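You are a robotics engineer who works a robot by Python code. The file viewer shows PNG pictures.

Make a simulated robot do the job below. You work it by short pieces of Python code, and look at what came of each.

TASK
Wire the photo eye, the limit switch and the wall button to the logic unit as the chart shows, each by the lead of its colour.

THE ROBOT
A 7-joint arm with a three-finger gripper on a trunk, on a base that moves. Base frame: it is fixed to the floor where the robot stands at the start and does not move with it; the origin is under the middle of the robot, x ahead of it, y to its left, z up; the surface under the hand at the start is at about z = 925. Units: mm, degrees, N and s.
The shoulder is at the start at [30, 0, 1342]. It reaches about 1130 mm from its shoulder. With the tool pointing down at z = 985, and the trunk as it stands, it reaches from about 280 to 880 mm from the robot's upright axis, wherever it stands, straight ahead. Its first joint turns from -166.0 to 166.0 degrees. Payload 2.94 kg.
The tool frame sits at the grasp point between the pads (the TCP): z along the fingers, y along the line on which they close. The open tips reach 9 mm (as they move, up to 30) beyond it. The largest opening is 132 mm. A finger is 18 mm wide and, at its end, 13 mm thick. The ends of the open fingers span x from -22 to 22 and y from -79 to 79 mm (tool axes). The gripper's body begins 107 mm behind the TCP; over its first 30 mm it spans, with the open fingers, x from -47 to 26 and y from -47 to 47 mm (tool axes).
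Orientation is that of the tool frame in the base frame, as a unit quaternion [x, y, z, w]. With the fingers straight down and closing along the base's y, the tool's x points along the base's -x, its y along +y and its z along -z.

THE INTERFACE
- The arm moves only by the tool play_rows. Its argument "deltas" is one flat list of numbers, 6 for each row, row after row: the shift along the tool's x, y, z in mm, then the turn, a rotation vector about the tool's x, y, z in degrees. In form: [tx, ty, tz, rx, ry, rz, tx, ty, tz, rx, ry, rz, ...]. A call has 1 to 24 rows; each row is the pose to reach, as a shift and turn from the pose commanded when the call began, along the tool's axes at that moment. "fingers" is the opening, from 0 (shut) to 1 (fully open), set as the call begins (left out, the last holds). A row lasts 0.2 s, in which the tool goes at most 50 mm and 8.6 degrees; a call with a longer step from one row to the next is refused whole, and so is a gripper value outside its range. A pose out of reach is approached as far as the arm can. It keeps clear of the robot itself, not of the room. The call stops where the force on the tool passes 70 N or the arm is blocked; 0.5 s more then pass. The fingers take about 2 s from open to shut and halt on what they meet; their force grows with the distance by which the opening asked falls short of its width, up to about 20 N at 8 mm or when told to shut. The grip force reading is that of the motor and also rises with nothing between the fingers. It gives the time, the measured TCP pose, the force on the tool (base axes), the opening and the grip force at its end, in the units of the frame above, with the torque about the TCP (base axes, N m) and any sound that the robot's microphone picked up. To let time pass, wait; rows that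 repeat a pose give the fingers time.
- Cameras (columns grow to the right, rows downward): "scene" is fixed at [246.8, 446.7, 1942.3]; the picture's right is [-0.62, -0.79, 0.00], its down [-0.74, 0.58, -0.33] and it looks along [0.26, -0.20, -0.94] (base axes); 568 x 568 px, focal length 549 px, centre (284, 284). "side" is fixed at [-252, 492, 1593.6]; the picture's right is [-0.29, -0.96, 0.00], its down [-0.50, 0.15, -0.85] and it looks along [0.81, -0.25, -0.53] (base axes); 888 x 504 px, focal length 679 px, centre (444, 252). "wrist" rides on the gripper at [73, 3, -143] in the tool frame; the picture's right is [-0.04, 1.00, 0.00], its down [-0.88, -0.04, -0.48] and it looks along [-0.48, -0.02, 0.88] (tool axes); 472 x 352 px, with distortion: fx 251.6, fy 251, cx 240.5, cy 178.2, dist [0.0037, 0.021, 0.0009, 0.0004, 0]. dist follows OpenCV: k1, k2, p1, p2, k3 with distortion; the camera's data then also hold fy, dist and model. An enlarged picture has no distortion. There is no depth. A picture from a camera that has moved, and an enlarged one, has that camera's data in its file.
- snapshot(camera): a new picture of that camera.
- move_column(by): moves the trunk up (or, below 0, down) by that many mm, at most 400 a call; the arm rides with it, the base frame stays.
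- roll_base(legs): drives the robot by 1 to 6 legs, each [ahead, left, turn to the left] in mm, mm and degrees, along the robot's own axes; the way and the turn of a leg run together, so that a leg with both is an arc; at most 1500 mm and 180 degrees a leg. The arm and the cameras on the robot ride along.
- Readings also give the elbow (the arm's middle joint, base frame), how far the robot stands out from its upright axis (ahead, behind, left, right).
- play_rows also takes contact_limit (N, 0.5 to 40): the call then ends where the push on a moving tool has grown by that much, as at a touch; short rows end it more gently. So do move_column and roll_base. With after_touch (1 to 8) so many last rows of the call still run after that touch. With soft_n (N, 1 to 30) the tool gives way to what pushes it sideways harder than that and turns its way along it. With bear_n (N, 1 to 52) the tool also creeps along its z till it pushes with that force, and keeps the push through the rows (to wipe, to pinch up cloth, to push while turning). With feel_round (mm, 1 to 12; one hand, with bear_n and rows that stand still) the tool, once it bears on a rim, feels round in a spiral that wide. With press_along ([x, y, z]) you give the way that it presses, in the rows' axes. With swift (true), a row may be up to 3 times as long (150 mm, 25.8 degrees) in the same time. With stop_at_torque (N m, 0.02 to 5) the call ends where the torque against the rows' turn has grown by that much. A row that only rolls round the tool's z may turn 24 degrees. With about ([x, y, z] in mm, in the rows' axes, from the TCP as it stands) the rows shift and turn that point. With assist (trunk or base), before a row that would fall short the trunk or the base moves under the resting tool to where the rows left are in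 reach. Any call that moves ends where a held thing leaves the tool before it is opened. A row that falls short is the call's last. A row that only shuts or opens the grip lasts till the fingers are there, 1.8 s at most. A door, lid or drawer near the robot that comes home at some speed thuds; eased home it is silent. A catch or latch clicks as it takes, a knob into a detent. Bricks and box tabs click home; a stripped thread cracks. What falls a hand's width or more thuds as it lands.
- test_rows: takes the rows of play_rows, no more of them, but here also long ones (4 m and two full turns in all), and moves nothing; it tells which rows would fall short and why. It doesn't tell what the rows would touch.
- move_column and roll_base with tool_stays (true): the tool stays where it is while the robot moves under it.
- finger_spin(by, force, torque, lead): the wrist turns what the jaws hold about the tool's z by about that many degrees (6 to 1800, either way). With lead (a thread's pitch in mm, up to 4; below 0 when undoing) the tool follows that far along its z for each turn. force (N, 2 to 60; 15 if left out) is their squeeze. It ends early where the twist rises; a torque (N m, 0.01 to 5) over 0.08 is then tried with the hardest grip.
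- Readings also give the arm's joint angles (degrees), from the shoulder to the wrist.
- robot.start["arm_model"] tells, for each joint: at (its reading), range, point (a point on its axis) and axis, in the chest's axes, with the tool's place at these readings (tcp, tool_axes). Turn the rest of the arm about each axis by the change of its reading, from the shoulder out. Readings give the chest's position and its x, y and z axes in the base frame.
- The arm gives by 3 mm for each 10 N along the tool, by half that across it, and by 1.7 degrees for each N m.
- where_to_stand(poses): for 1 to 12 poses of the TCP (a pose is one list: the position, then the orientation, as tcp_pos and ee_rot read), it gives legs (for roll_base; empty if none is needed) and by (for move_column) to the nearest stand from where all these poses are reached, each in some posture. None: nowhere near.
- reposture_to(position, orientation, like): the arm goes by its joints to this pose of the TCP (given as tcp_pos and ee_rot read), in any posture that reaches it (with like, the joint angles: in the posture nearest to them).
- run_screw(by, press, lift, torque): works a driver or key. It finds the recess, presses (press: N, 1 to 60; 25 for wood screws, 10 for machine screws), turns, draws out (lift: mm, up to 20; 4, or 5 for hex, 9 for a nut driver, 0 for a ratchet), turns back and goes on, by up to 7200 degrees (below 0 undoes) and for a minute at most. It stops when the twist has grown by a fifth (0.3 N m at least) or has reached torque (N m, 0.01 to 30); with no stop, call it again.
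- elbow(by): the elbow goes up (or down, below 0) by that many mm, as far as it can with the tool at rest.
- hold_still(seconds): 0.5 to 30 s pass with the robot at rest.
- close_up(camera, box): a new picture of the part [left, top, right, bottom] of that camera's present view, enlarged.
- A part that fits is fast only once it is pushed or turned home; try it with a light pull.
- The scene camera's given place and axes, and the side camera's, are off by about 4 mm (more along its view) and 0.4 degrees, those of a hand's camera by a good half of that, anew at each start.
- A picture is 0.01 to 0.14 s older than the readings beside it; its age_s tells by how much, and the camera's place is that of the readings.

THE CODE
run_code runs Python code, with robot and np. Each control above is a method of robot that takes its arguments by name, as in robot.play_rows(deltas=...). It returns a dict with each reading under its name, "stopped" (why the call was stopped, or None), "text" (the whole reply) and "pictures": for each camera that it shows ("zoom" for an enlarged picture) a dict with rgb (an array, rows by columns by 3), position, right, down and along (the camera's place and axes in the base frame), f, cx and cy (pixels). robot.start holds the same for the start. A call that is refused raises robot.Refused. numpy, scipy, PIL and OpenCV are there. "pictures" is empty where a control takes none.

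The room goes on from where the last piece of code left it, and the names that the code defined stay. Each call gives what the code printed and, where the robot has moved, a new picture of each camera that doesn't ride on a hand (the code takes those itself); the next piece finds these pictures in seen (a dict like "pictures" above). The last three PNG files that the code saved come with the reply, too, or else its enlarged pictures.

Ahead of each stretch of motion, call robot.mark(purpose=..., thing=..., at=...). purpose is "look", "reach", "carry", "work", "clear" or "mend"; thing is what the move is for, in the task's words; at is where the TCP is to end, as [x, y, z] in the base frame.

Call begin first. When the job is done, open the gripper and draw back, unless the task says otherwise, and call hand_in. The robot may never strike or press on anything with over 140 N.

Request:
begin()

```text
The code runs in /workdir/runs/start0.
time: 0.0
tcp_pos: [536.4, -54.0, 1332.7]
ee_rot: [-0.001, 1.0, 0.0, -0.001]
ft_force: [0.2, -0.5, 0.9]
moment: [-0.02, -0.02, -0.01]
finger_gap: 132.1
finger_force: 0.1
joint angles: [6.2, -2.1, 25.2, 94.1, 0.0, 62.6, -6.2]
elbow: [145.7, -15.8, 1754.4]
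trunk travel left (down, up): [-406.0, 134.0]
robot x, y, heading: [-1.0, -2.2, 0.2]
stands out: [589.0, 270.0, 278.0, 270.0]
chest position: [4.7, 1.5, 1340.0]
chest axes: [[1.0, 0.0, -0.0037], [0.0, 1.0, -0.0006], [0.0037, 0.0006, 1.0]]
at 0 s; pictures: scene, side
```

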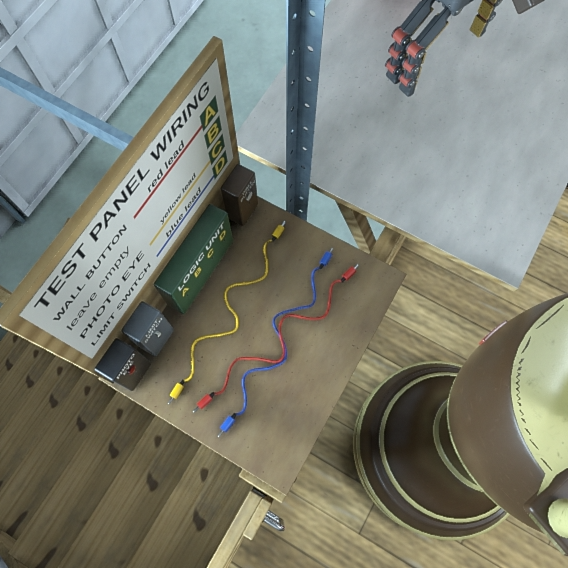

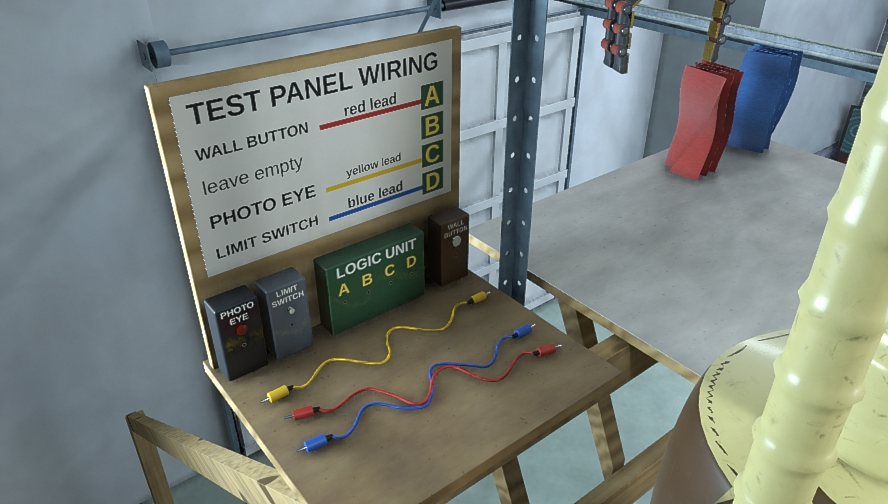

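```python
import pprint
from PIL import Image
st=robot.start
print({k:v for k,v in st.items() if k not in('pictures',)})
for k,v in st['pictures'].items():
    print(k,{a:b for a,b in v.items() if a!='rgb'})
def cu(cam,box,name):
    r=robot.close_up(camera=cam,box=box)
    p=r['pictures']['zoom']
    Image.fromarray(p['rgb']).save(name+'.png')
    return p
z1=cu('side',[190,190,490,400],'z1')
print({a:b for a,b in z1.items() if a!='rgb'},z1['rgb'].shape)
z2=cu('scene',[80,150,380,450],'z2')
z3=cu('side',[240,270,580,470],'z3')
```

```text
{'stopped': None, 'text': 'time: 0.0\ntcp_pos: [536.4, -54.0, 1332.7]\nee_rot: [-0.001, 1.0, 0.0, -0.001]\nft_force: [0.2, -0.5, 0.9]\nmoment: [-0.02, -0.02, -0.01]\nfinger_gap: 132.1\nfinger_force: 0.1\njoint angles: [6.2, -2.1, 25.2, 94.1, 0.0, 62.6, -6.2]\nelbow: [145.7, -15.8, 1754.4]\ntrunk travel left (down, up): [-406.0, 134.0]\nrobot x, y, heading: [-1.0, -2.2, 0.2]\nstands out: [589.0, 270.0, 278.0, 270.0]\nchest position: [4.7, 1.5, 1340.0]\nchest axes: [[1.0, 0.0, -0.0037], [0.0, 1.0, -0.0006], [0.0037, 0.0006, 1.0]]', 'time': 0.0, 'tcp_pos': [536.4, -54.0, 1332.7], 'ee_rot': [-0.001, 1.0, 0.0, -0.001], 'ft_force': [0.2, -0.5, 0.9], 'moment': [-0.02, -0.02, -0.01], 'finger_gap': 132.1, 'finger_force': 0.1, 'joint angles': [6.2, -2.1, 25.2, 94.1, 0.0, 62.6, -6.2], 'elbow': [145.7, -15.8, 1754.4], 'trunk travel left (down, up)': [-406.0, 134.0], 'robot x, y, heading': [-1.0, -2.2, 0.2], 'stands out': [589.0, 270.0, 278.0, 270.0], 'chest position': [4.7, 1.5, 1340.0], 'chest axes': [[1.0, 0.0, -0.0037], [0.0, 1.0, -0.0006], [0.0037, 0.0006, 1.0]], 'arm_model': {'at': [6.19, -2.07, 25.25, 94.08, 0.01, 62.58, -6.19], 'range': [[-164.0, 164.0], [-84.0, 118.0], [-26.0, 95.0], [2.0, 147.0], [-164.0, 164.0], [-115.0, 115.0], [-172.0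, 172.0]], 'point': [[25.7, -0.7, -176.8], [25.0, -0.8, 1.2], [16.2, -0.1, 224.6], [141.0, -13.8, 414.2], [276.7, -28.5, 391.2], [525.2, -55.3, 263.5], [525.7, -55.3, 193.5]], 'axis': [[0.0037, 0.0006, -1.0], [0.1077, 0.9942, 0.001], [0.1077, 0.9942, 0.001], [0.1077, 0.9942, 0.001], [0.8854, -0.0955, -0.4549], [0.1078, 0.9942, 0.0012], [0.0064, 0.0005, -1.0]], 'slides': [False, False, False, False, False, False, False], 'tcp': [527.0, -55.2, -4.5], 'tool_axes': [[-1.0, -0.0001, -0.0064], [-0.0001, 1.0, 0.0005], [0.0064, 0.0005, -1.0]]}}
scene {'position': array([ 246.8,  446.7, 1942.3]), 'right': array([-0.6189, -0.7855,  0.    ]), 'down': array([-0.7421,  0.5847, -0.3278]), 'along': array([ 0.2575, -0.2029, -0.9447]), 'f': 549.1, 'cx': 284.0, 'cy': 284.0, 'age_s': 0.121}
wrist {'position': array([ 463.9,  -51.8, 1474.6]), 'right': array([ 4.220e-02,  9.991e-01, -8.000e-04]), 'down': array([ 0.879 , -0.0367,  0.4754]), 'along': array([ 0.4751, -0.0208, -0.8797]), 'f': 251.6, 'cx': 240.5, 'cy': 178.2, 'fy': 251.0, 'dist': array([0.0037, 0.021 , 0.0009, 0.0004, 0.    ]), 'model': 'radial', 'age_s': 0.051}
side {'position': array([-252. ,  492. , 1593.6]), 'right': array([-0.2887, -0.9574,  0.    ]), 'down': array([-0.5041,  0.152 , -0.8502]), 'along': array([ 0.814 , -0.2454, -0.5265]), 'f': 679.1, 'cx': 444.0, 'cy': 252.0, 'age_s': 0.084}
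{'position': array([-252. ,  492. , 1593.6]), 'right': array([-0.2887, -0.9574,  0.    ]), 'down': array([-0.5041,  0.152 , -0.8502]), 'along': array([ 0.814 , -0.2454, -0.5265]), 'f': 1629.9, 'cx': 693.6, 'cy': 148.8, 'age_s': 0.084} (504, 888, 3)
at 0 s; pictures: z1.png, z2.png, z3.png
```

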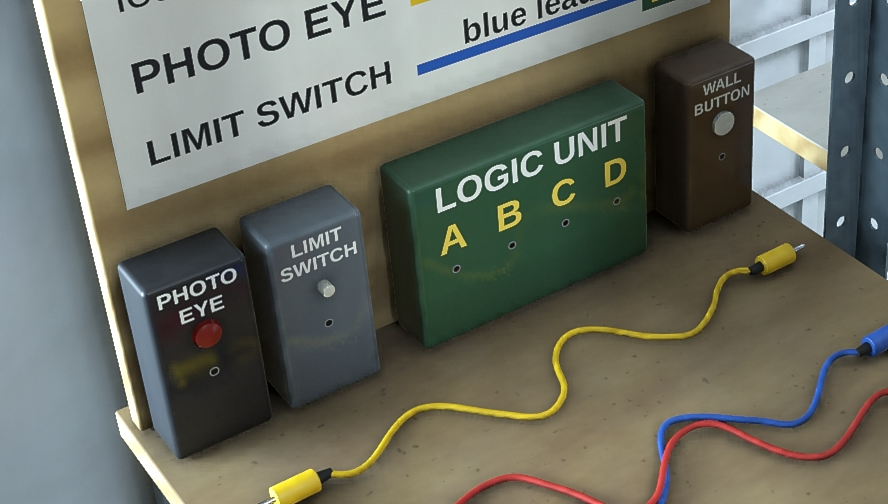

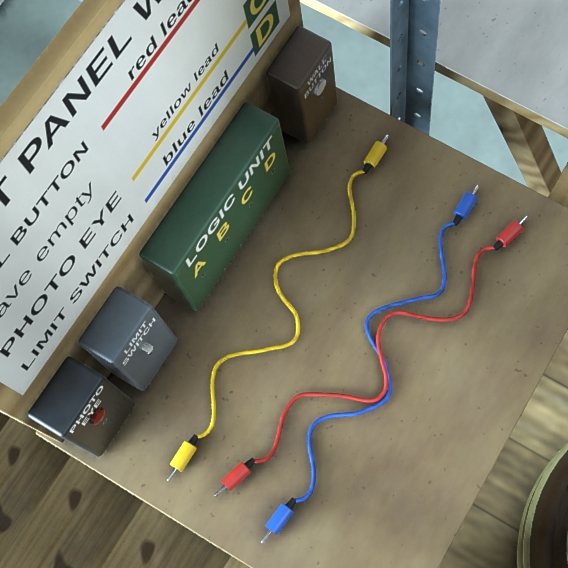

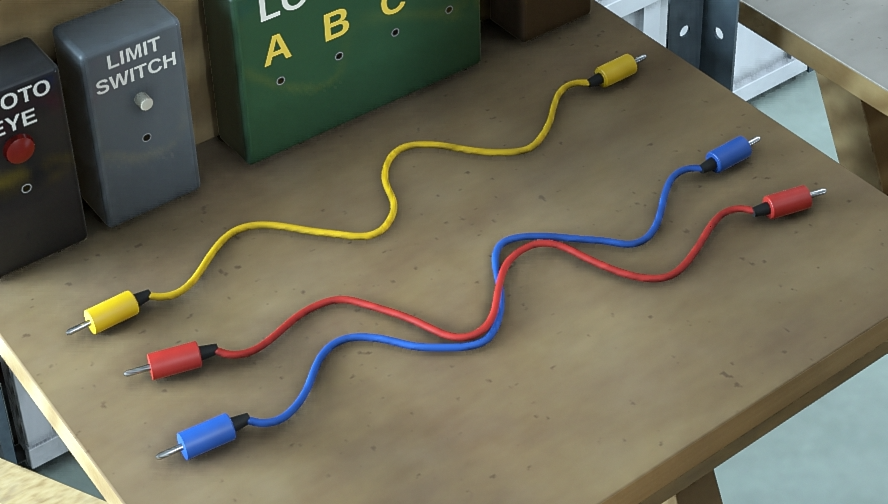

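```python
from scipy.spatial.transform import Rotation as Rot
import cv2
np.set_printoptions(precision=2,suppress=True,linewidth=150)
def ray(p,u,v):
    if 'dist' in p and p['dist'] is not None:
        K=np.array([[p['f'],0,p['cx']],[0,p.get('fy',p['f']),p['cy']],[0,0,1.]])
        x,y=cv2.undistortPoints(np.array([[[u,v]]],float),K,np.array(p['dist'])).ravel()
    else:
        x=(u-p['cx'])/p['f'];y=(v-p['cy'])/p.get('fy',p['f'])
    d=np.array(p['along'])+x*np.array(p['right'])+y*np.array(p['down'])
    return np.array(p['position'],float),d/np.linalg.norm(d)
def tri(*rs):
    A=np.zeros((3,3));b=np.zeros(3)
    for o,d in rs:
        M=np.eye(3)-np.outer(d,d);A+=M;b+=M@o
    x=np.linalg.solve(A,b)
    return x,[round(float(np.linalg.norm(np.cross(x-o,d))),2) for o,d in rs]
def onz(p,u,v,z):
    o,d=ray(p,u,v);return o+d*(z-o[2])/d[2]
def proj(p,X):
    d=np.array(X,float)-p['position'];z=d@p['along']
    return np.array([p['cx']+p['f']*(d@p['right'])/z,p['cy']+p.get('fy',p['f'])*(d@p['down'])/z])
a1=cu('scene',[155,355,250,450],'a1')
a2=cu('scene',[265,205,365,305],'a2')
a3=cu('side',[250,375,398,459],'a3')
```

```text
at 0 s; pictures: a1.png, a2.png, a3.png
```

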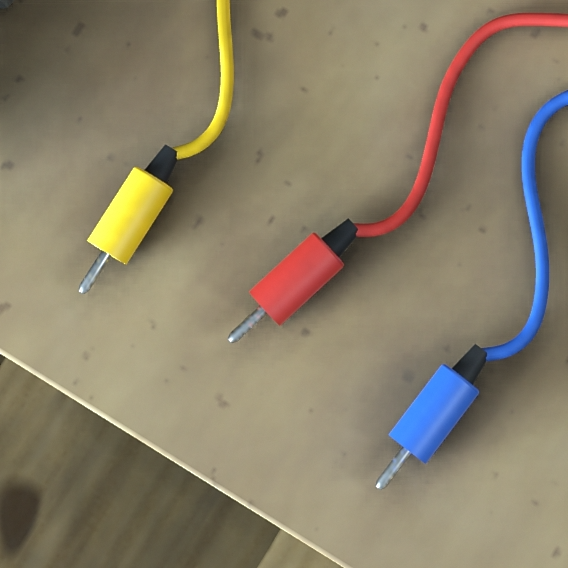

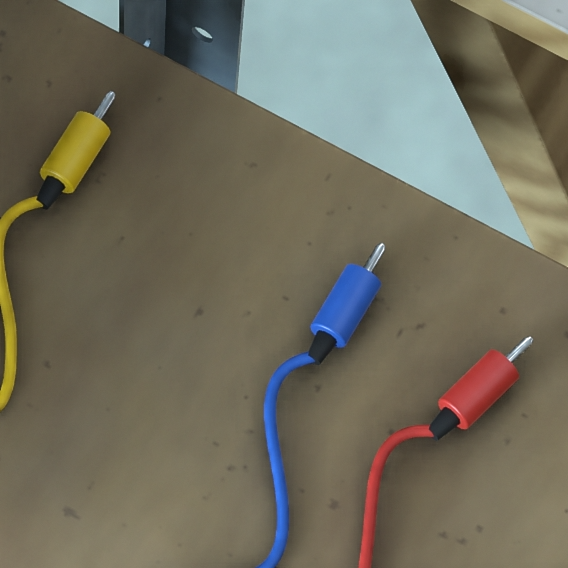

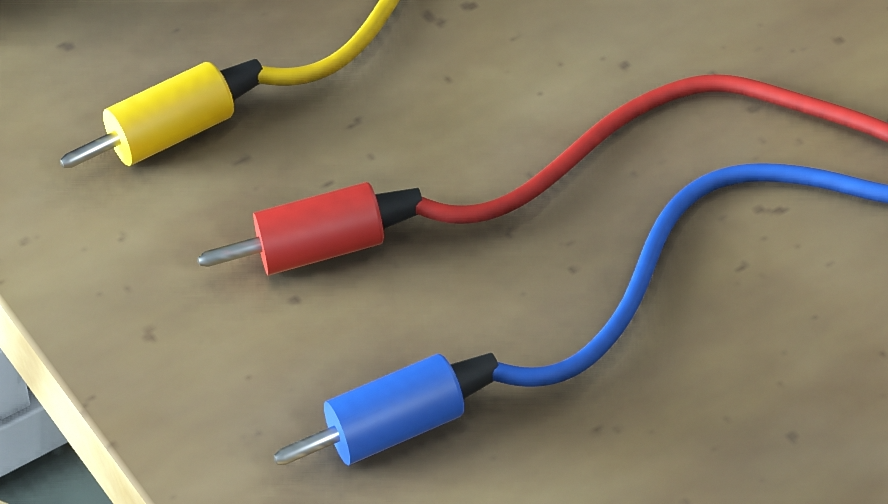

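```python
a4=cu('side',[440,280,588,364],'a4')
a5=cu('side',[190,270,388,382],'a5')
a6=cu('side',[300,205,520,340],'a6')
```

```text
at 0 s; pictures: a4.png, a5.png, a6.png
```

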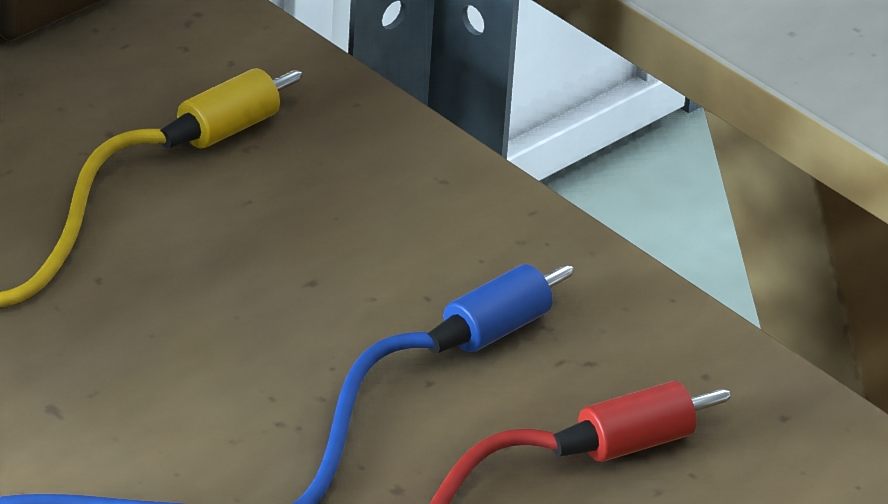

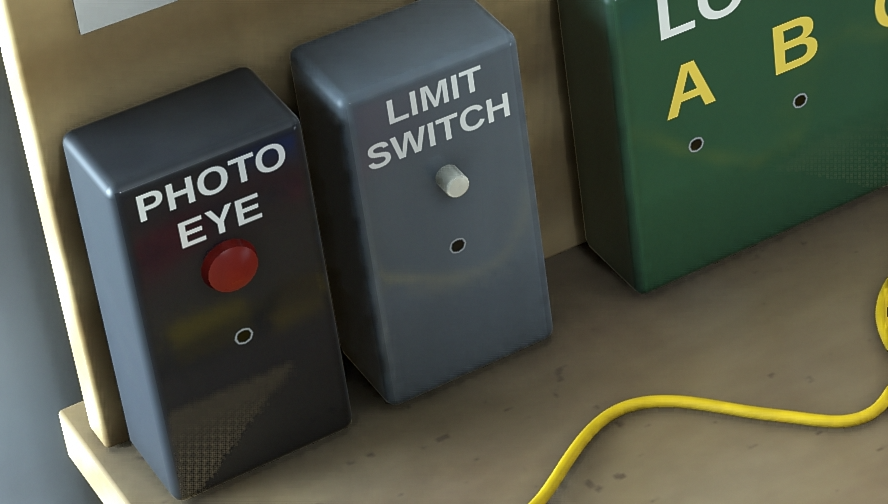

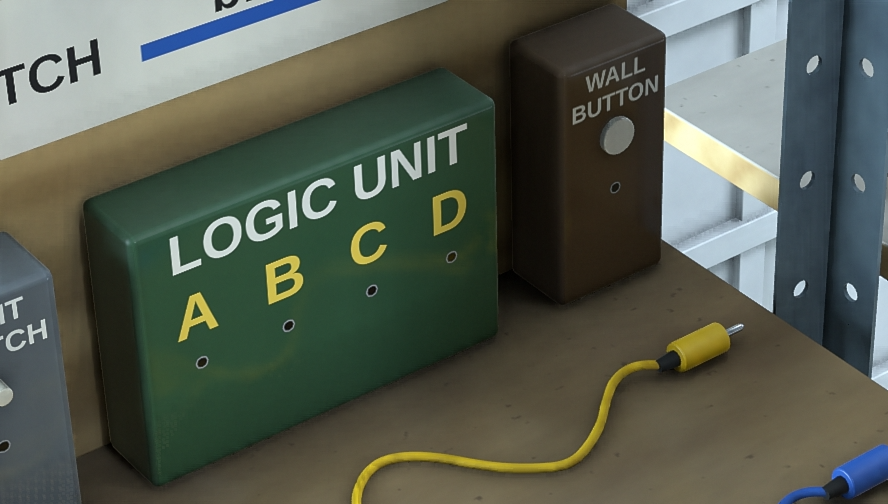

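```python
a7=cu('scene',[85,295,185,395],'a7')
a8=cu('scene',[140,200,260,320],'a8')
a9=cu('scene',[190,150,290,250],'a9')
```

```text
at 0 s; pictures: a7.png, a8.png, a9.png
```

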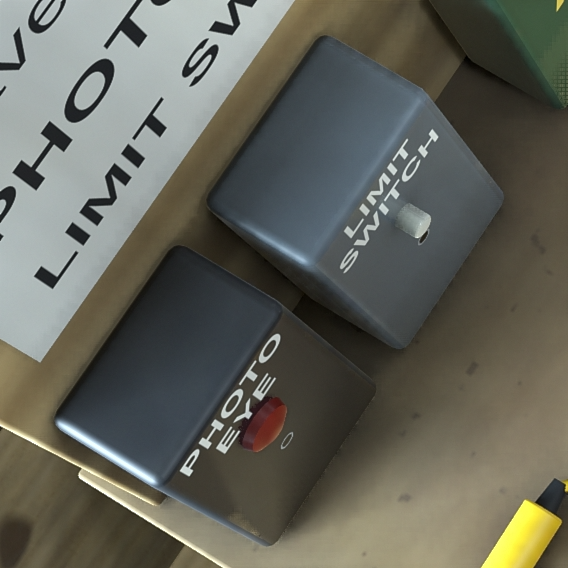

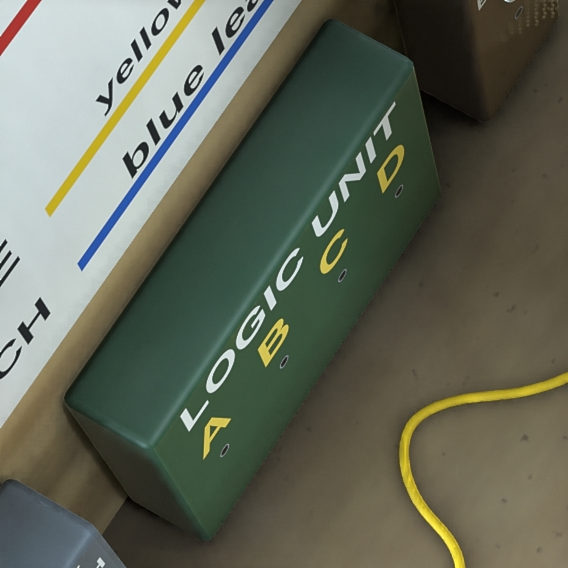

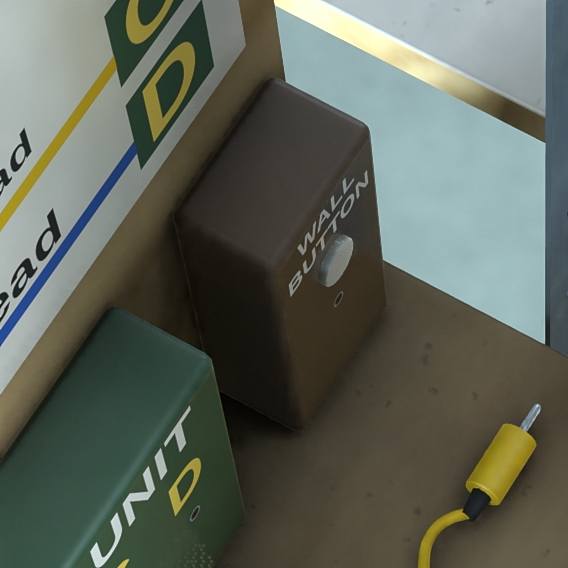

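```python
F={
'PE':((a7,287,440.5),(a5,243.5,336)),
'LS':((a7,422.5,238),(a5,457.5,245)),
'A':((a8,224.5,451),(a6,202,362)),
'B':((a8,284,362),(a6,289,326)),
'C':((a8,342.5,276),(a6,372,290.5)),
'D':((a8,399.5,191),(a6,451,257)),
'WB':((a9,338.5,298),(a6,615,187.5)),
'Y1tip':((a1,82,292),(a3,61,164)),
'Y1back':((a1,170,149),(a3,260,71)),
'R1tip':((a1,230,341),(a3,199,262)),
'R1back':((a1,353,224),(a3,420,201)),
'B1tip':((a1,379,487),(a3,276,460)),
'B1back':((a1,481,348),(a3,495,366)),
'Y2tip':((a2,112,92),(a4,301,74)),
'Y2back':((a2,43,204),(a4,165,137)),
'B2tip':((a2,382,244),(a4,573,269)),
'B2back':((a2,315,359),(a4,433,341)),
'R2tip':((a2,532,338),(a4,730,394)),
'R2back':((a2,434,433),(a4,558,444)),
'PEbl':((a7,272,546),(a5,178,499)),
'PEbr':((a7,376,388),(a5,350,426)),
'LSbl':((a7,402,349),(a5,390,404)),
'LSbr':((a7,504,198),(a5,552,336)),
'LUbl':((a8,208,541),(a6,160,485)),
'LUbr':((a8,441,197),(a6,497,336)),
'WBbl':((a9,302,431),(a6,561,303)),
'WBbr':((a9,386,306),(a6,660,260)),
'PEtl':((a7,163,479),(a5,113,190)),
'LUtl':((a8,150,446),(a6,131,241)),
'WBtr':((a9,369,127),(a6,664,36)),
'PEbtn':((a7,268,425),(a5,233,266)),
'LSbtn':((a7,421,225),(a5,456,186)),
'WBbtn':((a9,338,261),(a6,619,135)),
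}
P={}
for k,(s,t) in F.items():
    P[k],e=tri(ray(*s),ray(*t));print(k,P[k],e)
sc=st['pictures']['scene'];sd=st['pictures']['side']
for n,s,t in [('boardTR',(220,38),(460,28)),('tableNR',(404,274),(627,376))]:
    print(n,tri(ray(sc,*s),ray(sd,*t)))
Image.fromarray(st['pictures']['wrist']['rgb']).resize((944,704),Image.LANCZOS).save('w.png')
```

```text
PE [541.32 546.63 979.48] [0.24, 0.24]
LS [568.7  477.57 979.54] [0.39, 0.39]
A [602.18 393.15 979.21] [0.16, 0.16]
B [618.26 353.57 978.41] [0.1, 0.1]
C [633.48 314.22 978.75] [0.01, 0.01]
D [649.41 274.8  978.37] [0.31, 0.31]
WB [684.42 188.19 977.7 ] [0.4, 0.4]
Y1tip [471.08 535.88 931.52] [0.04, 0.04]
Y1back [490.46 489.78 930.08] [0.47, 0.47]
R1tip [431.45 508.9  931.34] [0.11, 0.11]
R1back [437.03 459.38 930.39] [0.03, 0.03]
B1tip [369.18 498.73 931.7 ] [0.03, 0.03]
B1back [383.07 450.79 930.47] [0.0, 0.0]
Y2tip [628.28 144.57 929.18] [0.28, 0.28]
Y2back [608.53 191.43 930.88] [0.54, 0.54]
B2tip [523.09 106.68 929.62] [0.36, 0.36]
B2back [503.96 153.55 931.19] [0.76, 0.76]
R2tip [463.53  89.04 930.31] [0.74, 0.74]
R2back [457.75 138.55 930.72] [0.74, 0.74]
PEbl [531.6  574.88 927.34] [0.04, 0.04]
PEbr [554.52 520.02 924.69] [0.05, 0.05]
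LSbl [559.45 506.18 926.63] [0.19, 0.19]
LSbr [581.54 450.42 924.76] [0.12, 0.12]
LUbl [594.26 416.89 926.3 ] [0.79, 0.79]
LUbr [658.36 252.69 925.29] [0.08, 0.08]
WBbl [673.29 217.09 926.67] [0.72, 0.72]
WBbr [694.35 162.5  926.47] [0.06, 0.06]
PEtl [ 532.92  573.87 1048.45] [0.24, 0.24]
LUtl [ 595.19  417.09 1047.64] [0.11, 0.11]
WBtr [ 697.28  161.27 1045.73] [0.71, 0.71]
PEbtn [ 540.06  545.57 1007.97] [0.26, 0.26]
LSbtn [ 563.27  475.09 1006.9 ] [0.05, 0.05]
WBbtn [ 682.44  187.47 1006.65] [0.14, 0.14]
boardTR (array([ 745.36,  165.86, 1341.54]), [0.23, 0.23])
tableNR (array([395.2 ,  18.54, 908.71]), [3.93, 3.93])
at 0 s; pictures: w.png
```

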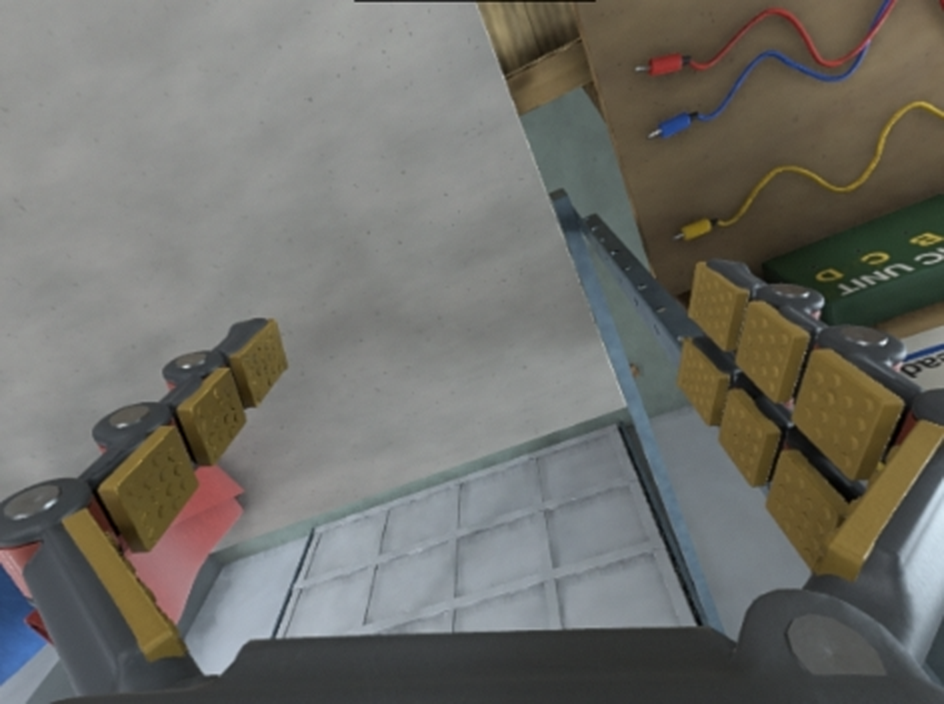

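```python
g1=cu('scene',[370,0,520,150],'g1')
g2=cu('side',[560,0,780,125],'g2')
for n,s,t in [('postholeL',(300,213),(505,282))]:
    print(n,tri(ray(sc,*s),ray(sd,*t)))
# post: vertical edges
def vert(pa,pts_a,pb,pts_b):
    rows=[];rhs=[]
    for p,pts in((pa,pts_a),(pb,pts_b)):
        for uv in pts:
            o,d=ray(p,*uv);n=np.array([-d[1],d[0]]);n/=np.linalg.norm(n);rows.append(n);rhs.append(n@o[:2])
    return np.linalg.lstsq(np.array(rows),np.array(rhs),rcond=None)[0]
print(vert(sc,[(288,10),(287,200)],sd,[(513,10),(500,280)]),vert(sc,[(325,10),(309,200)],sd,[(548,10),(527,280)]))
g3=cu('wrist',[300,100,472,330],'g3')
```

```text
postholeL (array([614.  , 121.  , 955.96]), [3.68, 3.68])
[655.68 117.61] [637.26  74.12]
at 0 s; pictures: g1.png, g2.png, g3.png
```

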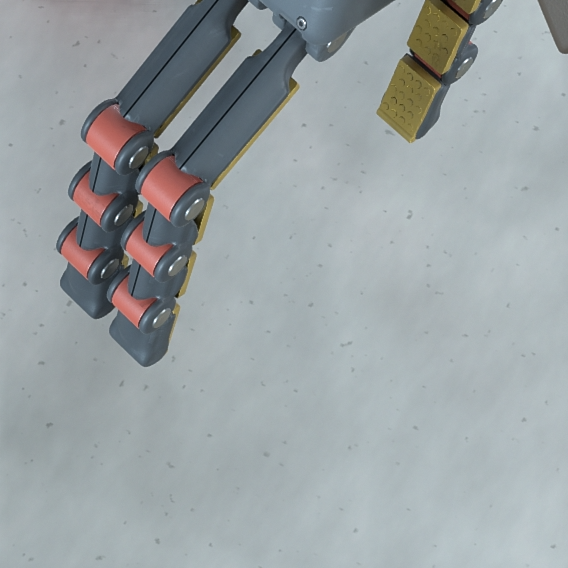

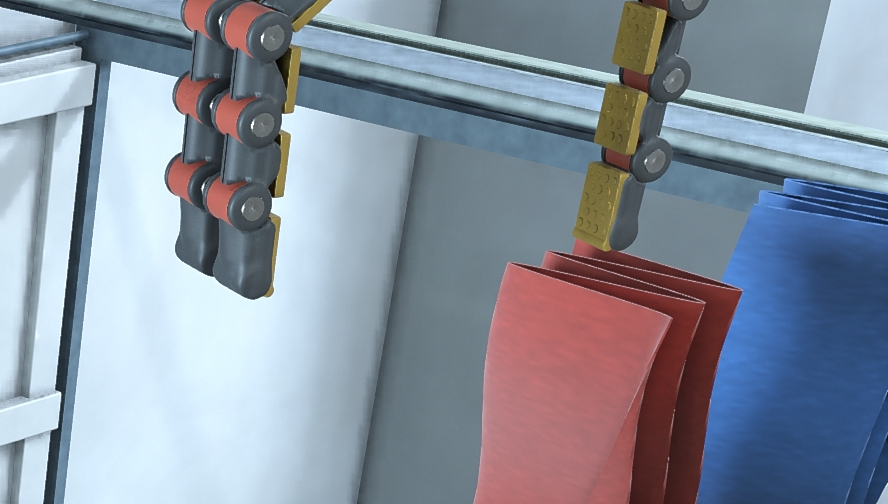

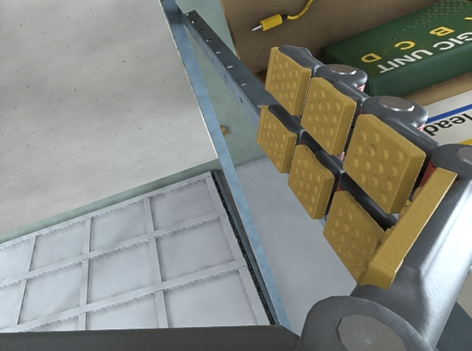

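```python
h1=cu('scene',[200,0,430,230],'h1')
h2=cu('side',[440,0,600,320],'h2')
h3=cu('wrist',[250,70,380,200],'h3')
```

```text
at 0 s; pictures: h1.png, h2.png, h3.png
```

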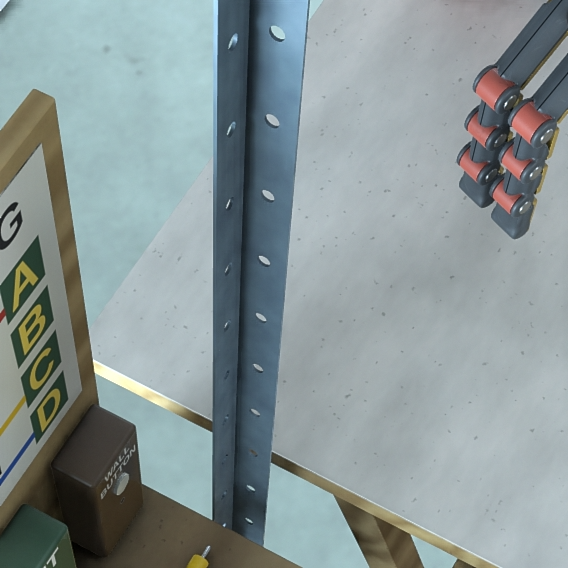

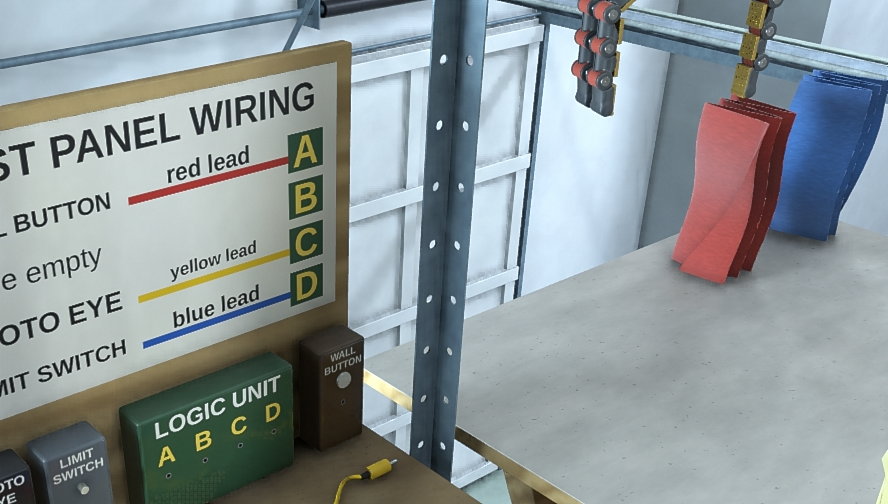

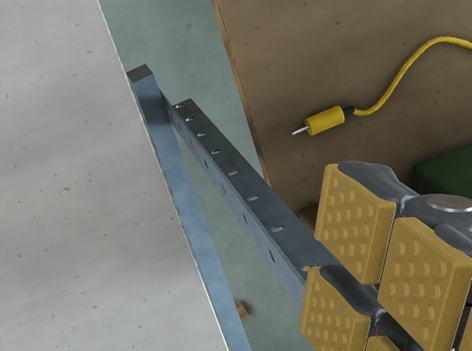

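```python
h4=cu('scene',[380,10,490,120],'h4')
h5=cu('side',[590,0,738,84],'h5')
h6=cu('wrist',[80,140,200,230],'h6')
```

```text
at 0 s; pictures: h4.png, h5.png, h6.png
```

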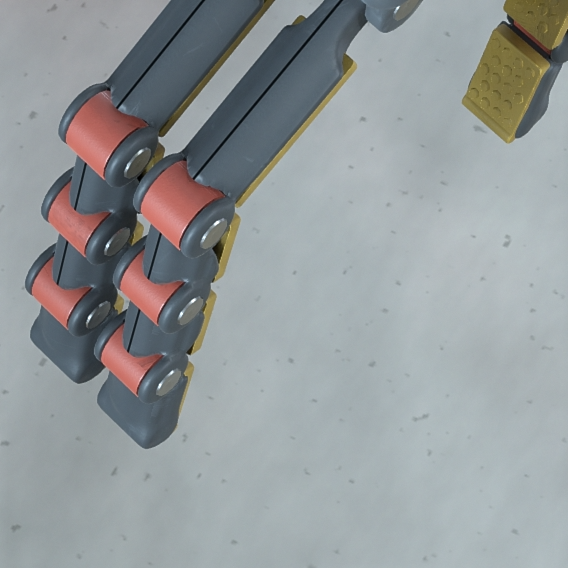

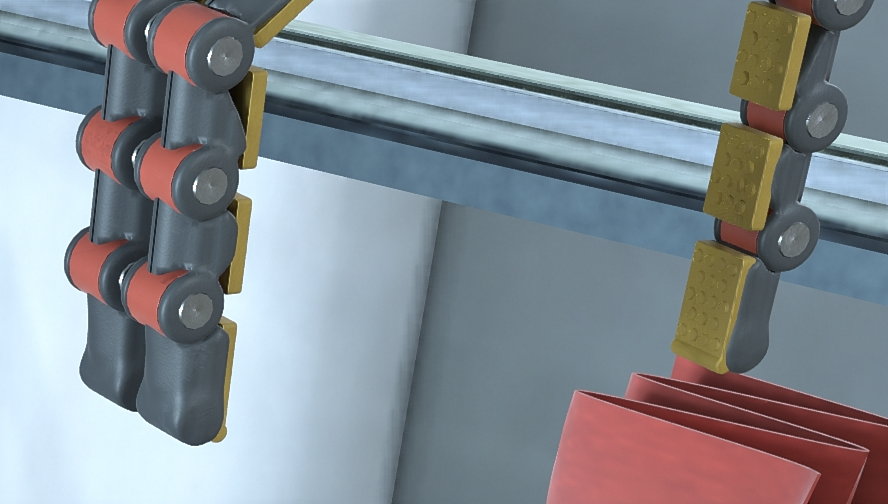

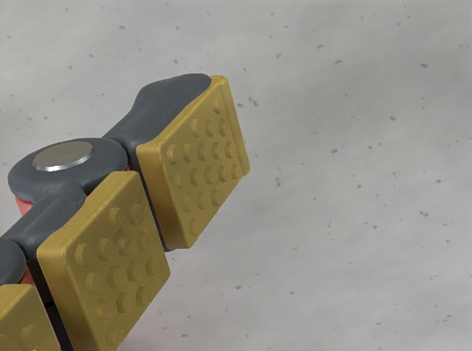

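```python
w0=st['pictures']['wrist']
R0=Rot.from_quat(st['ee_rot']).as_matrix();p0=np.array(st['tcp_pos'])
for n,s,t in [('pin3',(h4,169,383),(h5,195,311)),('pin2',(h4,190,309),(h5,210,186)),('pin1',(h4,213,233),(h5,224,55)),
   ('thumb near',(h4,508,141),(h5,720,371)),('thumb far',(h4,463,101),(h5,672,350)),('thumb top near',(h4,544,68),(h5,744,258)),('thumb top far',(h4,499,24),(h5,695,243))]:
    x,e=tri(ray(*s),ray(*t));print(n,x,e,R0.T@(x-p0))
print('post L',vert(h1,[(216,10),(212,500)],h2,[(432,10),(410,450)]))
print('post M',vert(h1,[(249,10),(233,500)],h2,[(461,10),(432,450)]))
print('post R',vert(h1,[(310,10),(267,500)],h2,[(488,10),(452,450)]))
print('Y2tip by wrist',onz(h3,293,133,930),onz(h3,354,110,930))
print(onz(w0,636/2,70/2,930),onz(w0,649/2,135/2,930))
# thumb corners by wrist at y=-66
for uv in[(225,77),(250,171),(158,147),(188,247)]:
    o,d=ray(h6,*uv);o=R0.T@(o-p0);d=R0.T@d;print(o+d*(-66-o[1])/d[1])
for uv in[(325,165),(315,233),(308,268),(300,328),(378,207),(364,285)]:
    o,d=ray(h3,*uv);o=R0.T@(o-p0);d=R0.T@d;print(o+d*(66-o[1])/d[1])
```

```text
pin3 [ 519.65   19.75 1353.7 ] [0.68, 0.68] [ 16.65  73.78 -20.97]
pin2 [ 520.54   19.76 1379.63] [0.65, 0.65] [ 15.81  73.8  -46.9 ]
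pin1 [ 520.25   20.93 1406.3 ] [0.6, 0.6] [ 16.14  74.96 -73.57]
thumb near [ 535.09 -128.57 1324.31] [0.83, 0.83] [  1.44 -74.57   8.39]
thumb far [ 552.5  -128.11 1324.55] [1.09, 1.09] [-15.97 -74.15   8.12]
thumb top near [ 534.43 -128.6  1350.26] [1.18, 1.18] [  2.15 -74.6  -17.56]
thumb top far [ 553.02 -129.83 1349.26] [1.92, 1.92] [-16.44 -75.87 -16.6 ]
post L [655.89 119.33]
post M [668.69  86.68]
post R [635.7   76.51]
Y2tip by wrist [620.43 149.64 930.  ] [603.84 195.69 930.  ]
[458.42  93.23 930.  ] [515.01 112.17 930.  ]
[  9.78 -66.     4.22]
[ -7.99 -66.     4.36]
[ 10.58 -66.   -21.28]
[ -6.12 -66.   -21.52]
[21.54 66.    8.04]
[ 4.95 66.    7.37]
[-4.75 66.    8.07]
[-21.43  66.     6.94]
[ 21.95  66.   -19.11]
[  5.4   66.   -20.02]
at 0 s; pictures: none, as the robot has not moved
```

```python
from scipy.spatial.transform import Slerp
ez=np.array([0,0,1.])
def fw(psi): return np.array([np.cos(np.radians(psi)),np.sin(np.radians(psi)),0])
def RT(psi,th):
    f=fw(psi);t=np.radians(th)
    z=np.sin(t)*f-np.cos(t)*ez;x=-(np.cos(t)*f+np.sin(t)*ez)
    return np.column_stack([x,np.cross(z,x),z])
S={'r':st}
def cur():
    r=S['r'];return np.array(r['tcp_pos'],float),Rot.from_quat(r['ee_rot']).as_matrix()
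def ypr(R):
    y=R[:,1];psi=np.degrees(np.arctan2(-y[0],y[1]));f=fw(psi)
    return np.array([psi,np.degrees(np.arctan2(R[:,2]@f,-R[2,2])),np.degrees(np.arcsin(y[2]))])
def deltas(poses):
    p,R=cur();out=[]
    for q,Q in poses:
        out+=list(R.T@(q-p))+list(np.degrees(Rot.from_matrix(R.T@Q).as_rotvec()))
    return [float(x) for x in out]
def show(r):
    R=Rot.from_quat(r['ee_rot']).as_matrix()
    print('t',r['time'],'tcp',r['tcp_pos'],'ypr',ypr(R),'F',r['ft_force'],'M',r['moment'],'gap',r['finger_gap'],r['finger_force'],'stop',r['stopped'])
    known=('time','tcp_pos','ee_rot','ft_force','moment','finger_gap','finger_force','elbow','trunk','robot x','stands','chest')
    for l in r['text'].split('\n'):
        if not l.startswith(known): print('   ',l)
def play(poses,**kw):
    r=robot.play_rows(deltas=deltas(poses),**kw);S['r']=r;show(r);return r
def bez(C,t):
    C=[np.array(c,float) for c in C]
    while len(C)>1: C=[a*(1-t)+b*t for a,b in zip(C[:-1],C[1:])]
    return C[0]
def ease(n,k=0.3):
    t=(np.arange(n)+.5)/n;v=np.minimum(1,np.minimum(t,1-t)/k);v=np.sin(v*np.pi/2)
    return np.cumsum(v)/v.sum()
def path(ctrl,Q,n=None,vmax=42,wmax=8,start=None):
    p,R=start or cur();C=[p]+list(ctrl)
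    tt=np.linspace(0,1,300);pts=np.array([bez(C,t) for t in tt]);L=np.r_[0,np.cumsum(np.linalg.norm(np.diff(pts,axis=0),axis=1))]
    rv=Rot.from_matrix(Q@R.T).as_rotvec();ang=np.degrees(np.linalg.norm(rv))
    if n is None:
        n=2
        while True:
            m=np.diff(np.r_[0,ease(n)]).max()
            if m*L[-1]<=vmax and m*ang<=wmax: break
            n+=1
    return [(bez(C,np.interp(s*L[-1],L,tt)),Rot.from_rotvec(rv*s).as_matrix()@R) for s in ease(n)]
off=np.array([-7,5,0.])
poses=[]
for k in['Y1','R1','B1','Y2','B2','R2']:
    d=P[k+'tip']-P[k+'back'];psi=np.degrees(np.arctan2(d[1],d[0]));print(k,psi,np.linalg.norm(d))
    poses.append(list(P[k+'tip']+off-fw(psi)*39+ez*24)+list(Rot.from_matrix(RT(psi,6)).as_quat()))
for k in['PE','LS','A','C','D','WB']:
    poses.append(list(P[k]+off-fw(21.8)*25+ez*24)+list(Rot.from_matrix(RT(21.8,6)).as_quat()))
print(robot.where_to_stand(poses=[[float(x) for x in p] for p in poses])['text'])
pp=path([[480,60,1300],[480,150,1200],[535,185,1120]],RT(-50,5))
print(len(pp),min(np.linalg.norm(q[:2]-np.array(c)) for q,_ in pp for c in[(649,124),(629,81)]))
print(robot.test_rows(deltas=deltas(pp))['text'])
# plug dimensions
for n,uv in [('tip',(229.5,342)),('front',(265,308)),('rear',(329,248)),('relief',(353,225)),('fl',(250,293)),('fr',(280,325))]:
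    print(n,onz(a1,*uv,931), np.linalg.norm(onz(a1,*uv,931)-onz(a1,229.5,342,931)))
```

```text
Y1 112.80295390216699 50.033052637725
R1 96.43358838886618 49.84616175605856
B1 106.15183219088001 49.92352291256246
Y2 -67.15535134578172 50.88123844336959
B2 -67.79328939514922 50.6448985502694
R2 -83.34577800847467 49.84992936040928
legs: []
by: 0.0
11 129.29423807734048
every row is in reach
tip [431.37 509.32 931.  ] 0.0
front [432.97 495.08 931.  ] 14.336297771711491
rear [435.57 469.38 931.  ] 40.16436227786524
relief [436.67 459.57 931.  ] 50.03000247228149
fl [439.43 496.06 931.  ] 15.521507516070411
fr [426.04 494.44 931.  ] 15.807300349389102
at 0 s; pictures: scene, side
```

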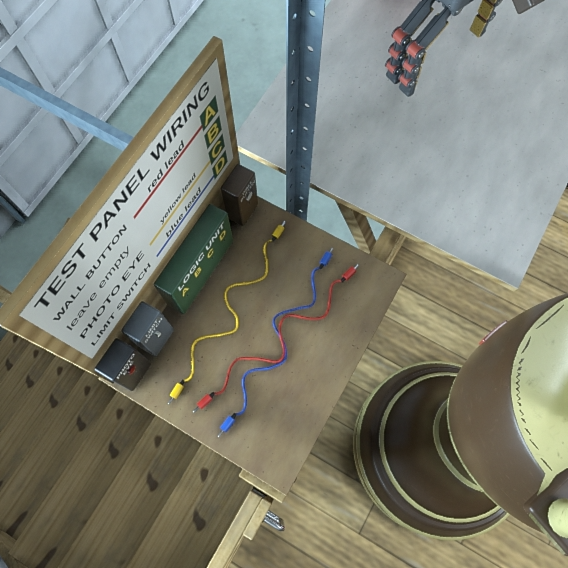

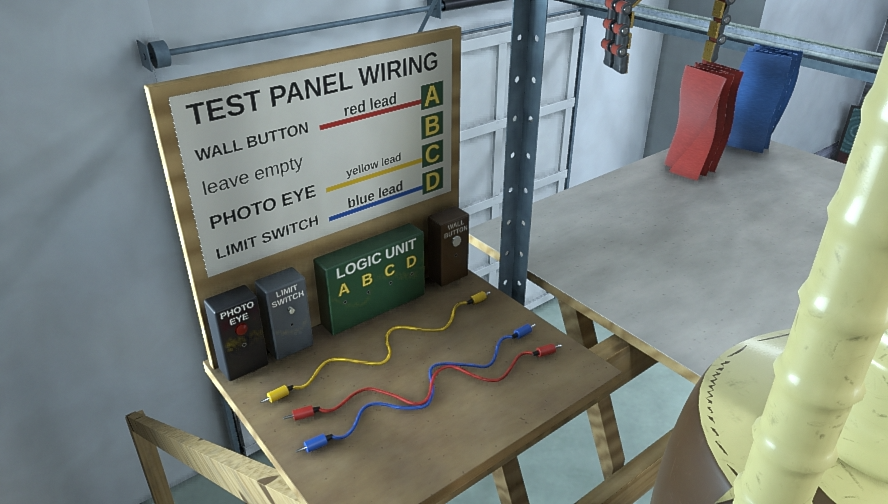

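```python
robot.mark(purpose='reach',thing='right plug of the yellow lead',at=[606,186,955])
r=play(pp,fingers=0.3)
V={}
def snap(name,cam='wrist',scale=2):
    r=robot.snapshot(camera=cam);p=r['pictures'][cam];p['pose']=cur();V[name]=p
    im=Image.fromarray(p['rgb']);im.resize((im.width*scale,im.height*scale),Image.LANCZOS).save(name+'.png');return p
def cz(name,cam,box,scale=1):
    r=robot.close_up(camera=cam,box=[float(b) for b in box]);p=dict(r['pictures']['zoom']);p['pose']=cur();p['cam']=cam
    if scale!=1:
        im=Image.fromarray(p['rgb']);p['rgb']=np.array(im.resize((im.width*scale,im.height*scale),Image.LANCZOS))
        for k in('f','fy','cx','cy'):
            if k in p: p[k]=p[k]*scale
    V[name]=p;Image.fromarray(p['rgb']).save(name+'.png');return p
snap('w1');cz('s1','side',[400,0,760,260])
```

```text
t 3.4 tcp [535.4, 186.9, 1119.6] ypr [-49.85   4.87  -0.14] F [-0.3, -0.1, -0.7] M [-0.02, 0.0, 0.01] gap 39.1 0.0 stop None
    joint angles: [-22.5, 9.9, 37.5, 93.3, -7.7, 37.9, 78.4]
    joints allow a turn about the tool's z of: [90.0, -250.0]
at 3 s; pictures: scene, side, w1.png, s1.png
```

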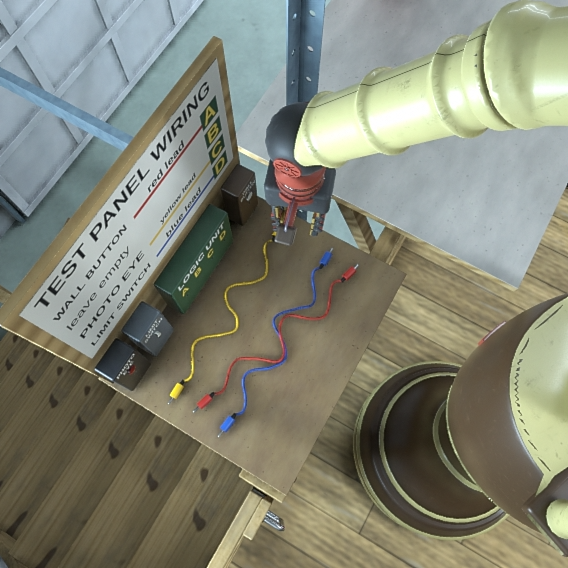

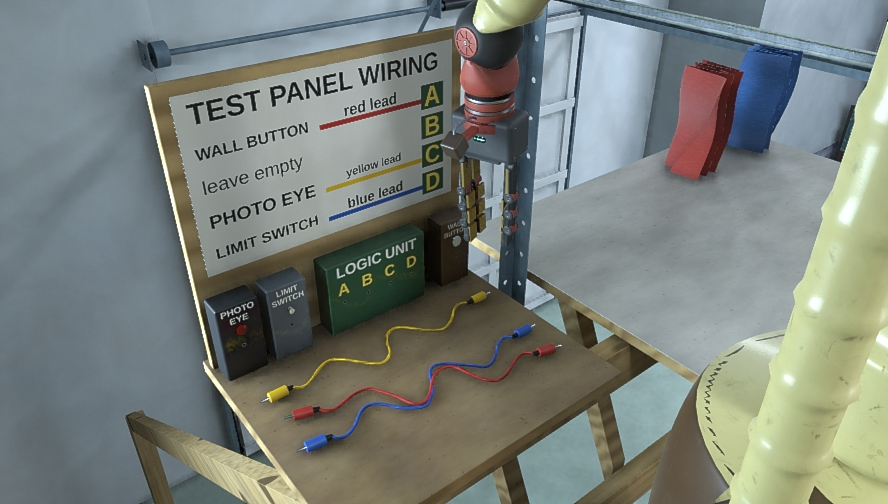

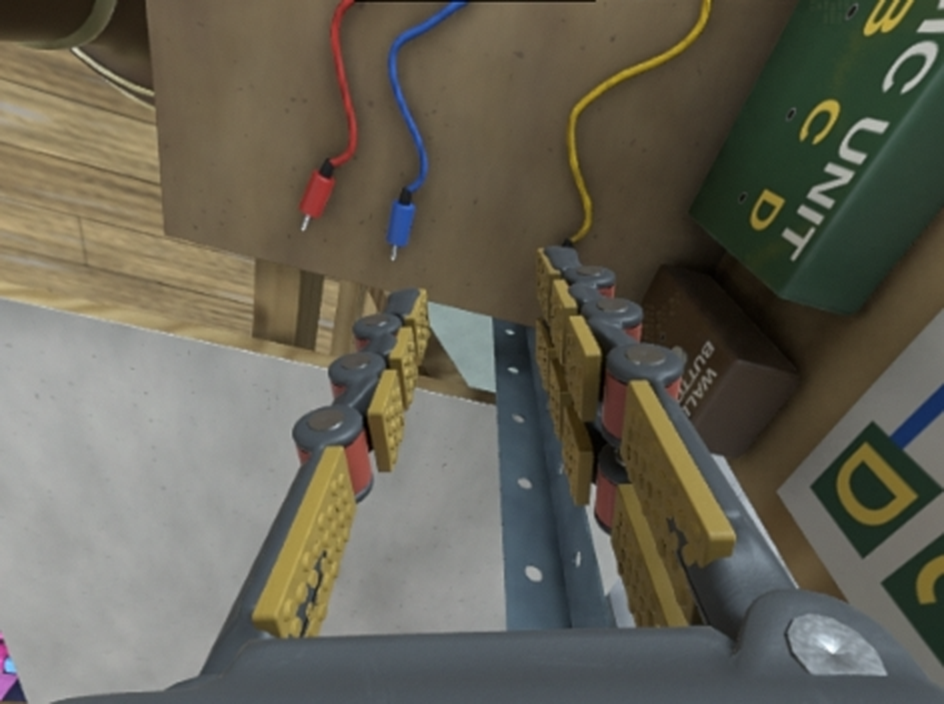

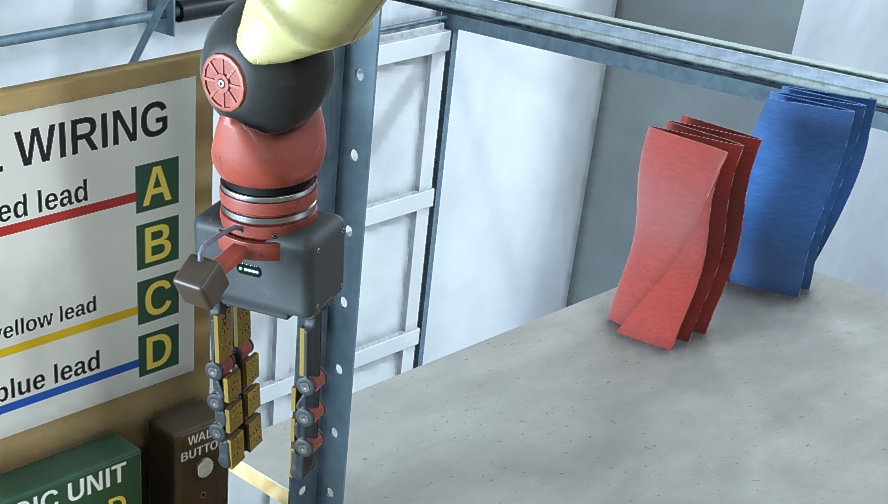

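```python
cz('w1a','wrist',[130,65,230,140],2);cz('w1b','wrist',[320,0,472,114],2);cz('w1c','wrist',[170,115,320,227],2)
```

```text
at 3 s; pictures: w1a.png, w1b.png, w1c.png
```

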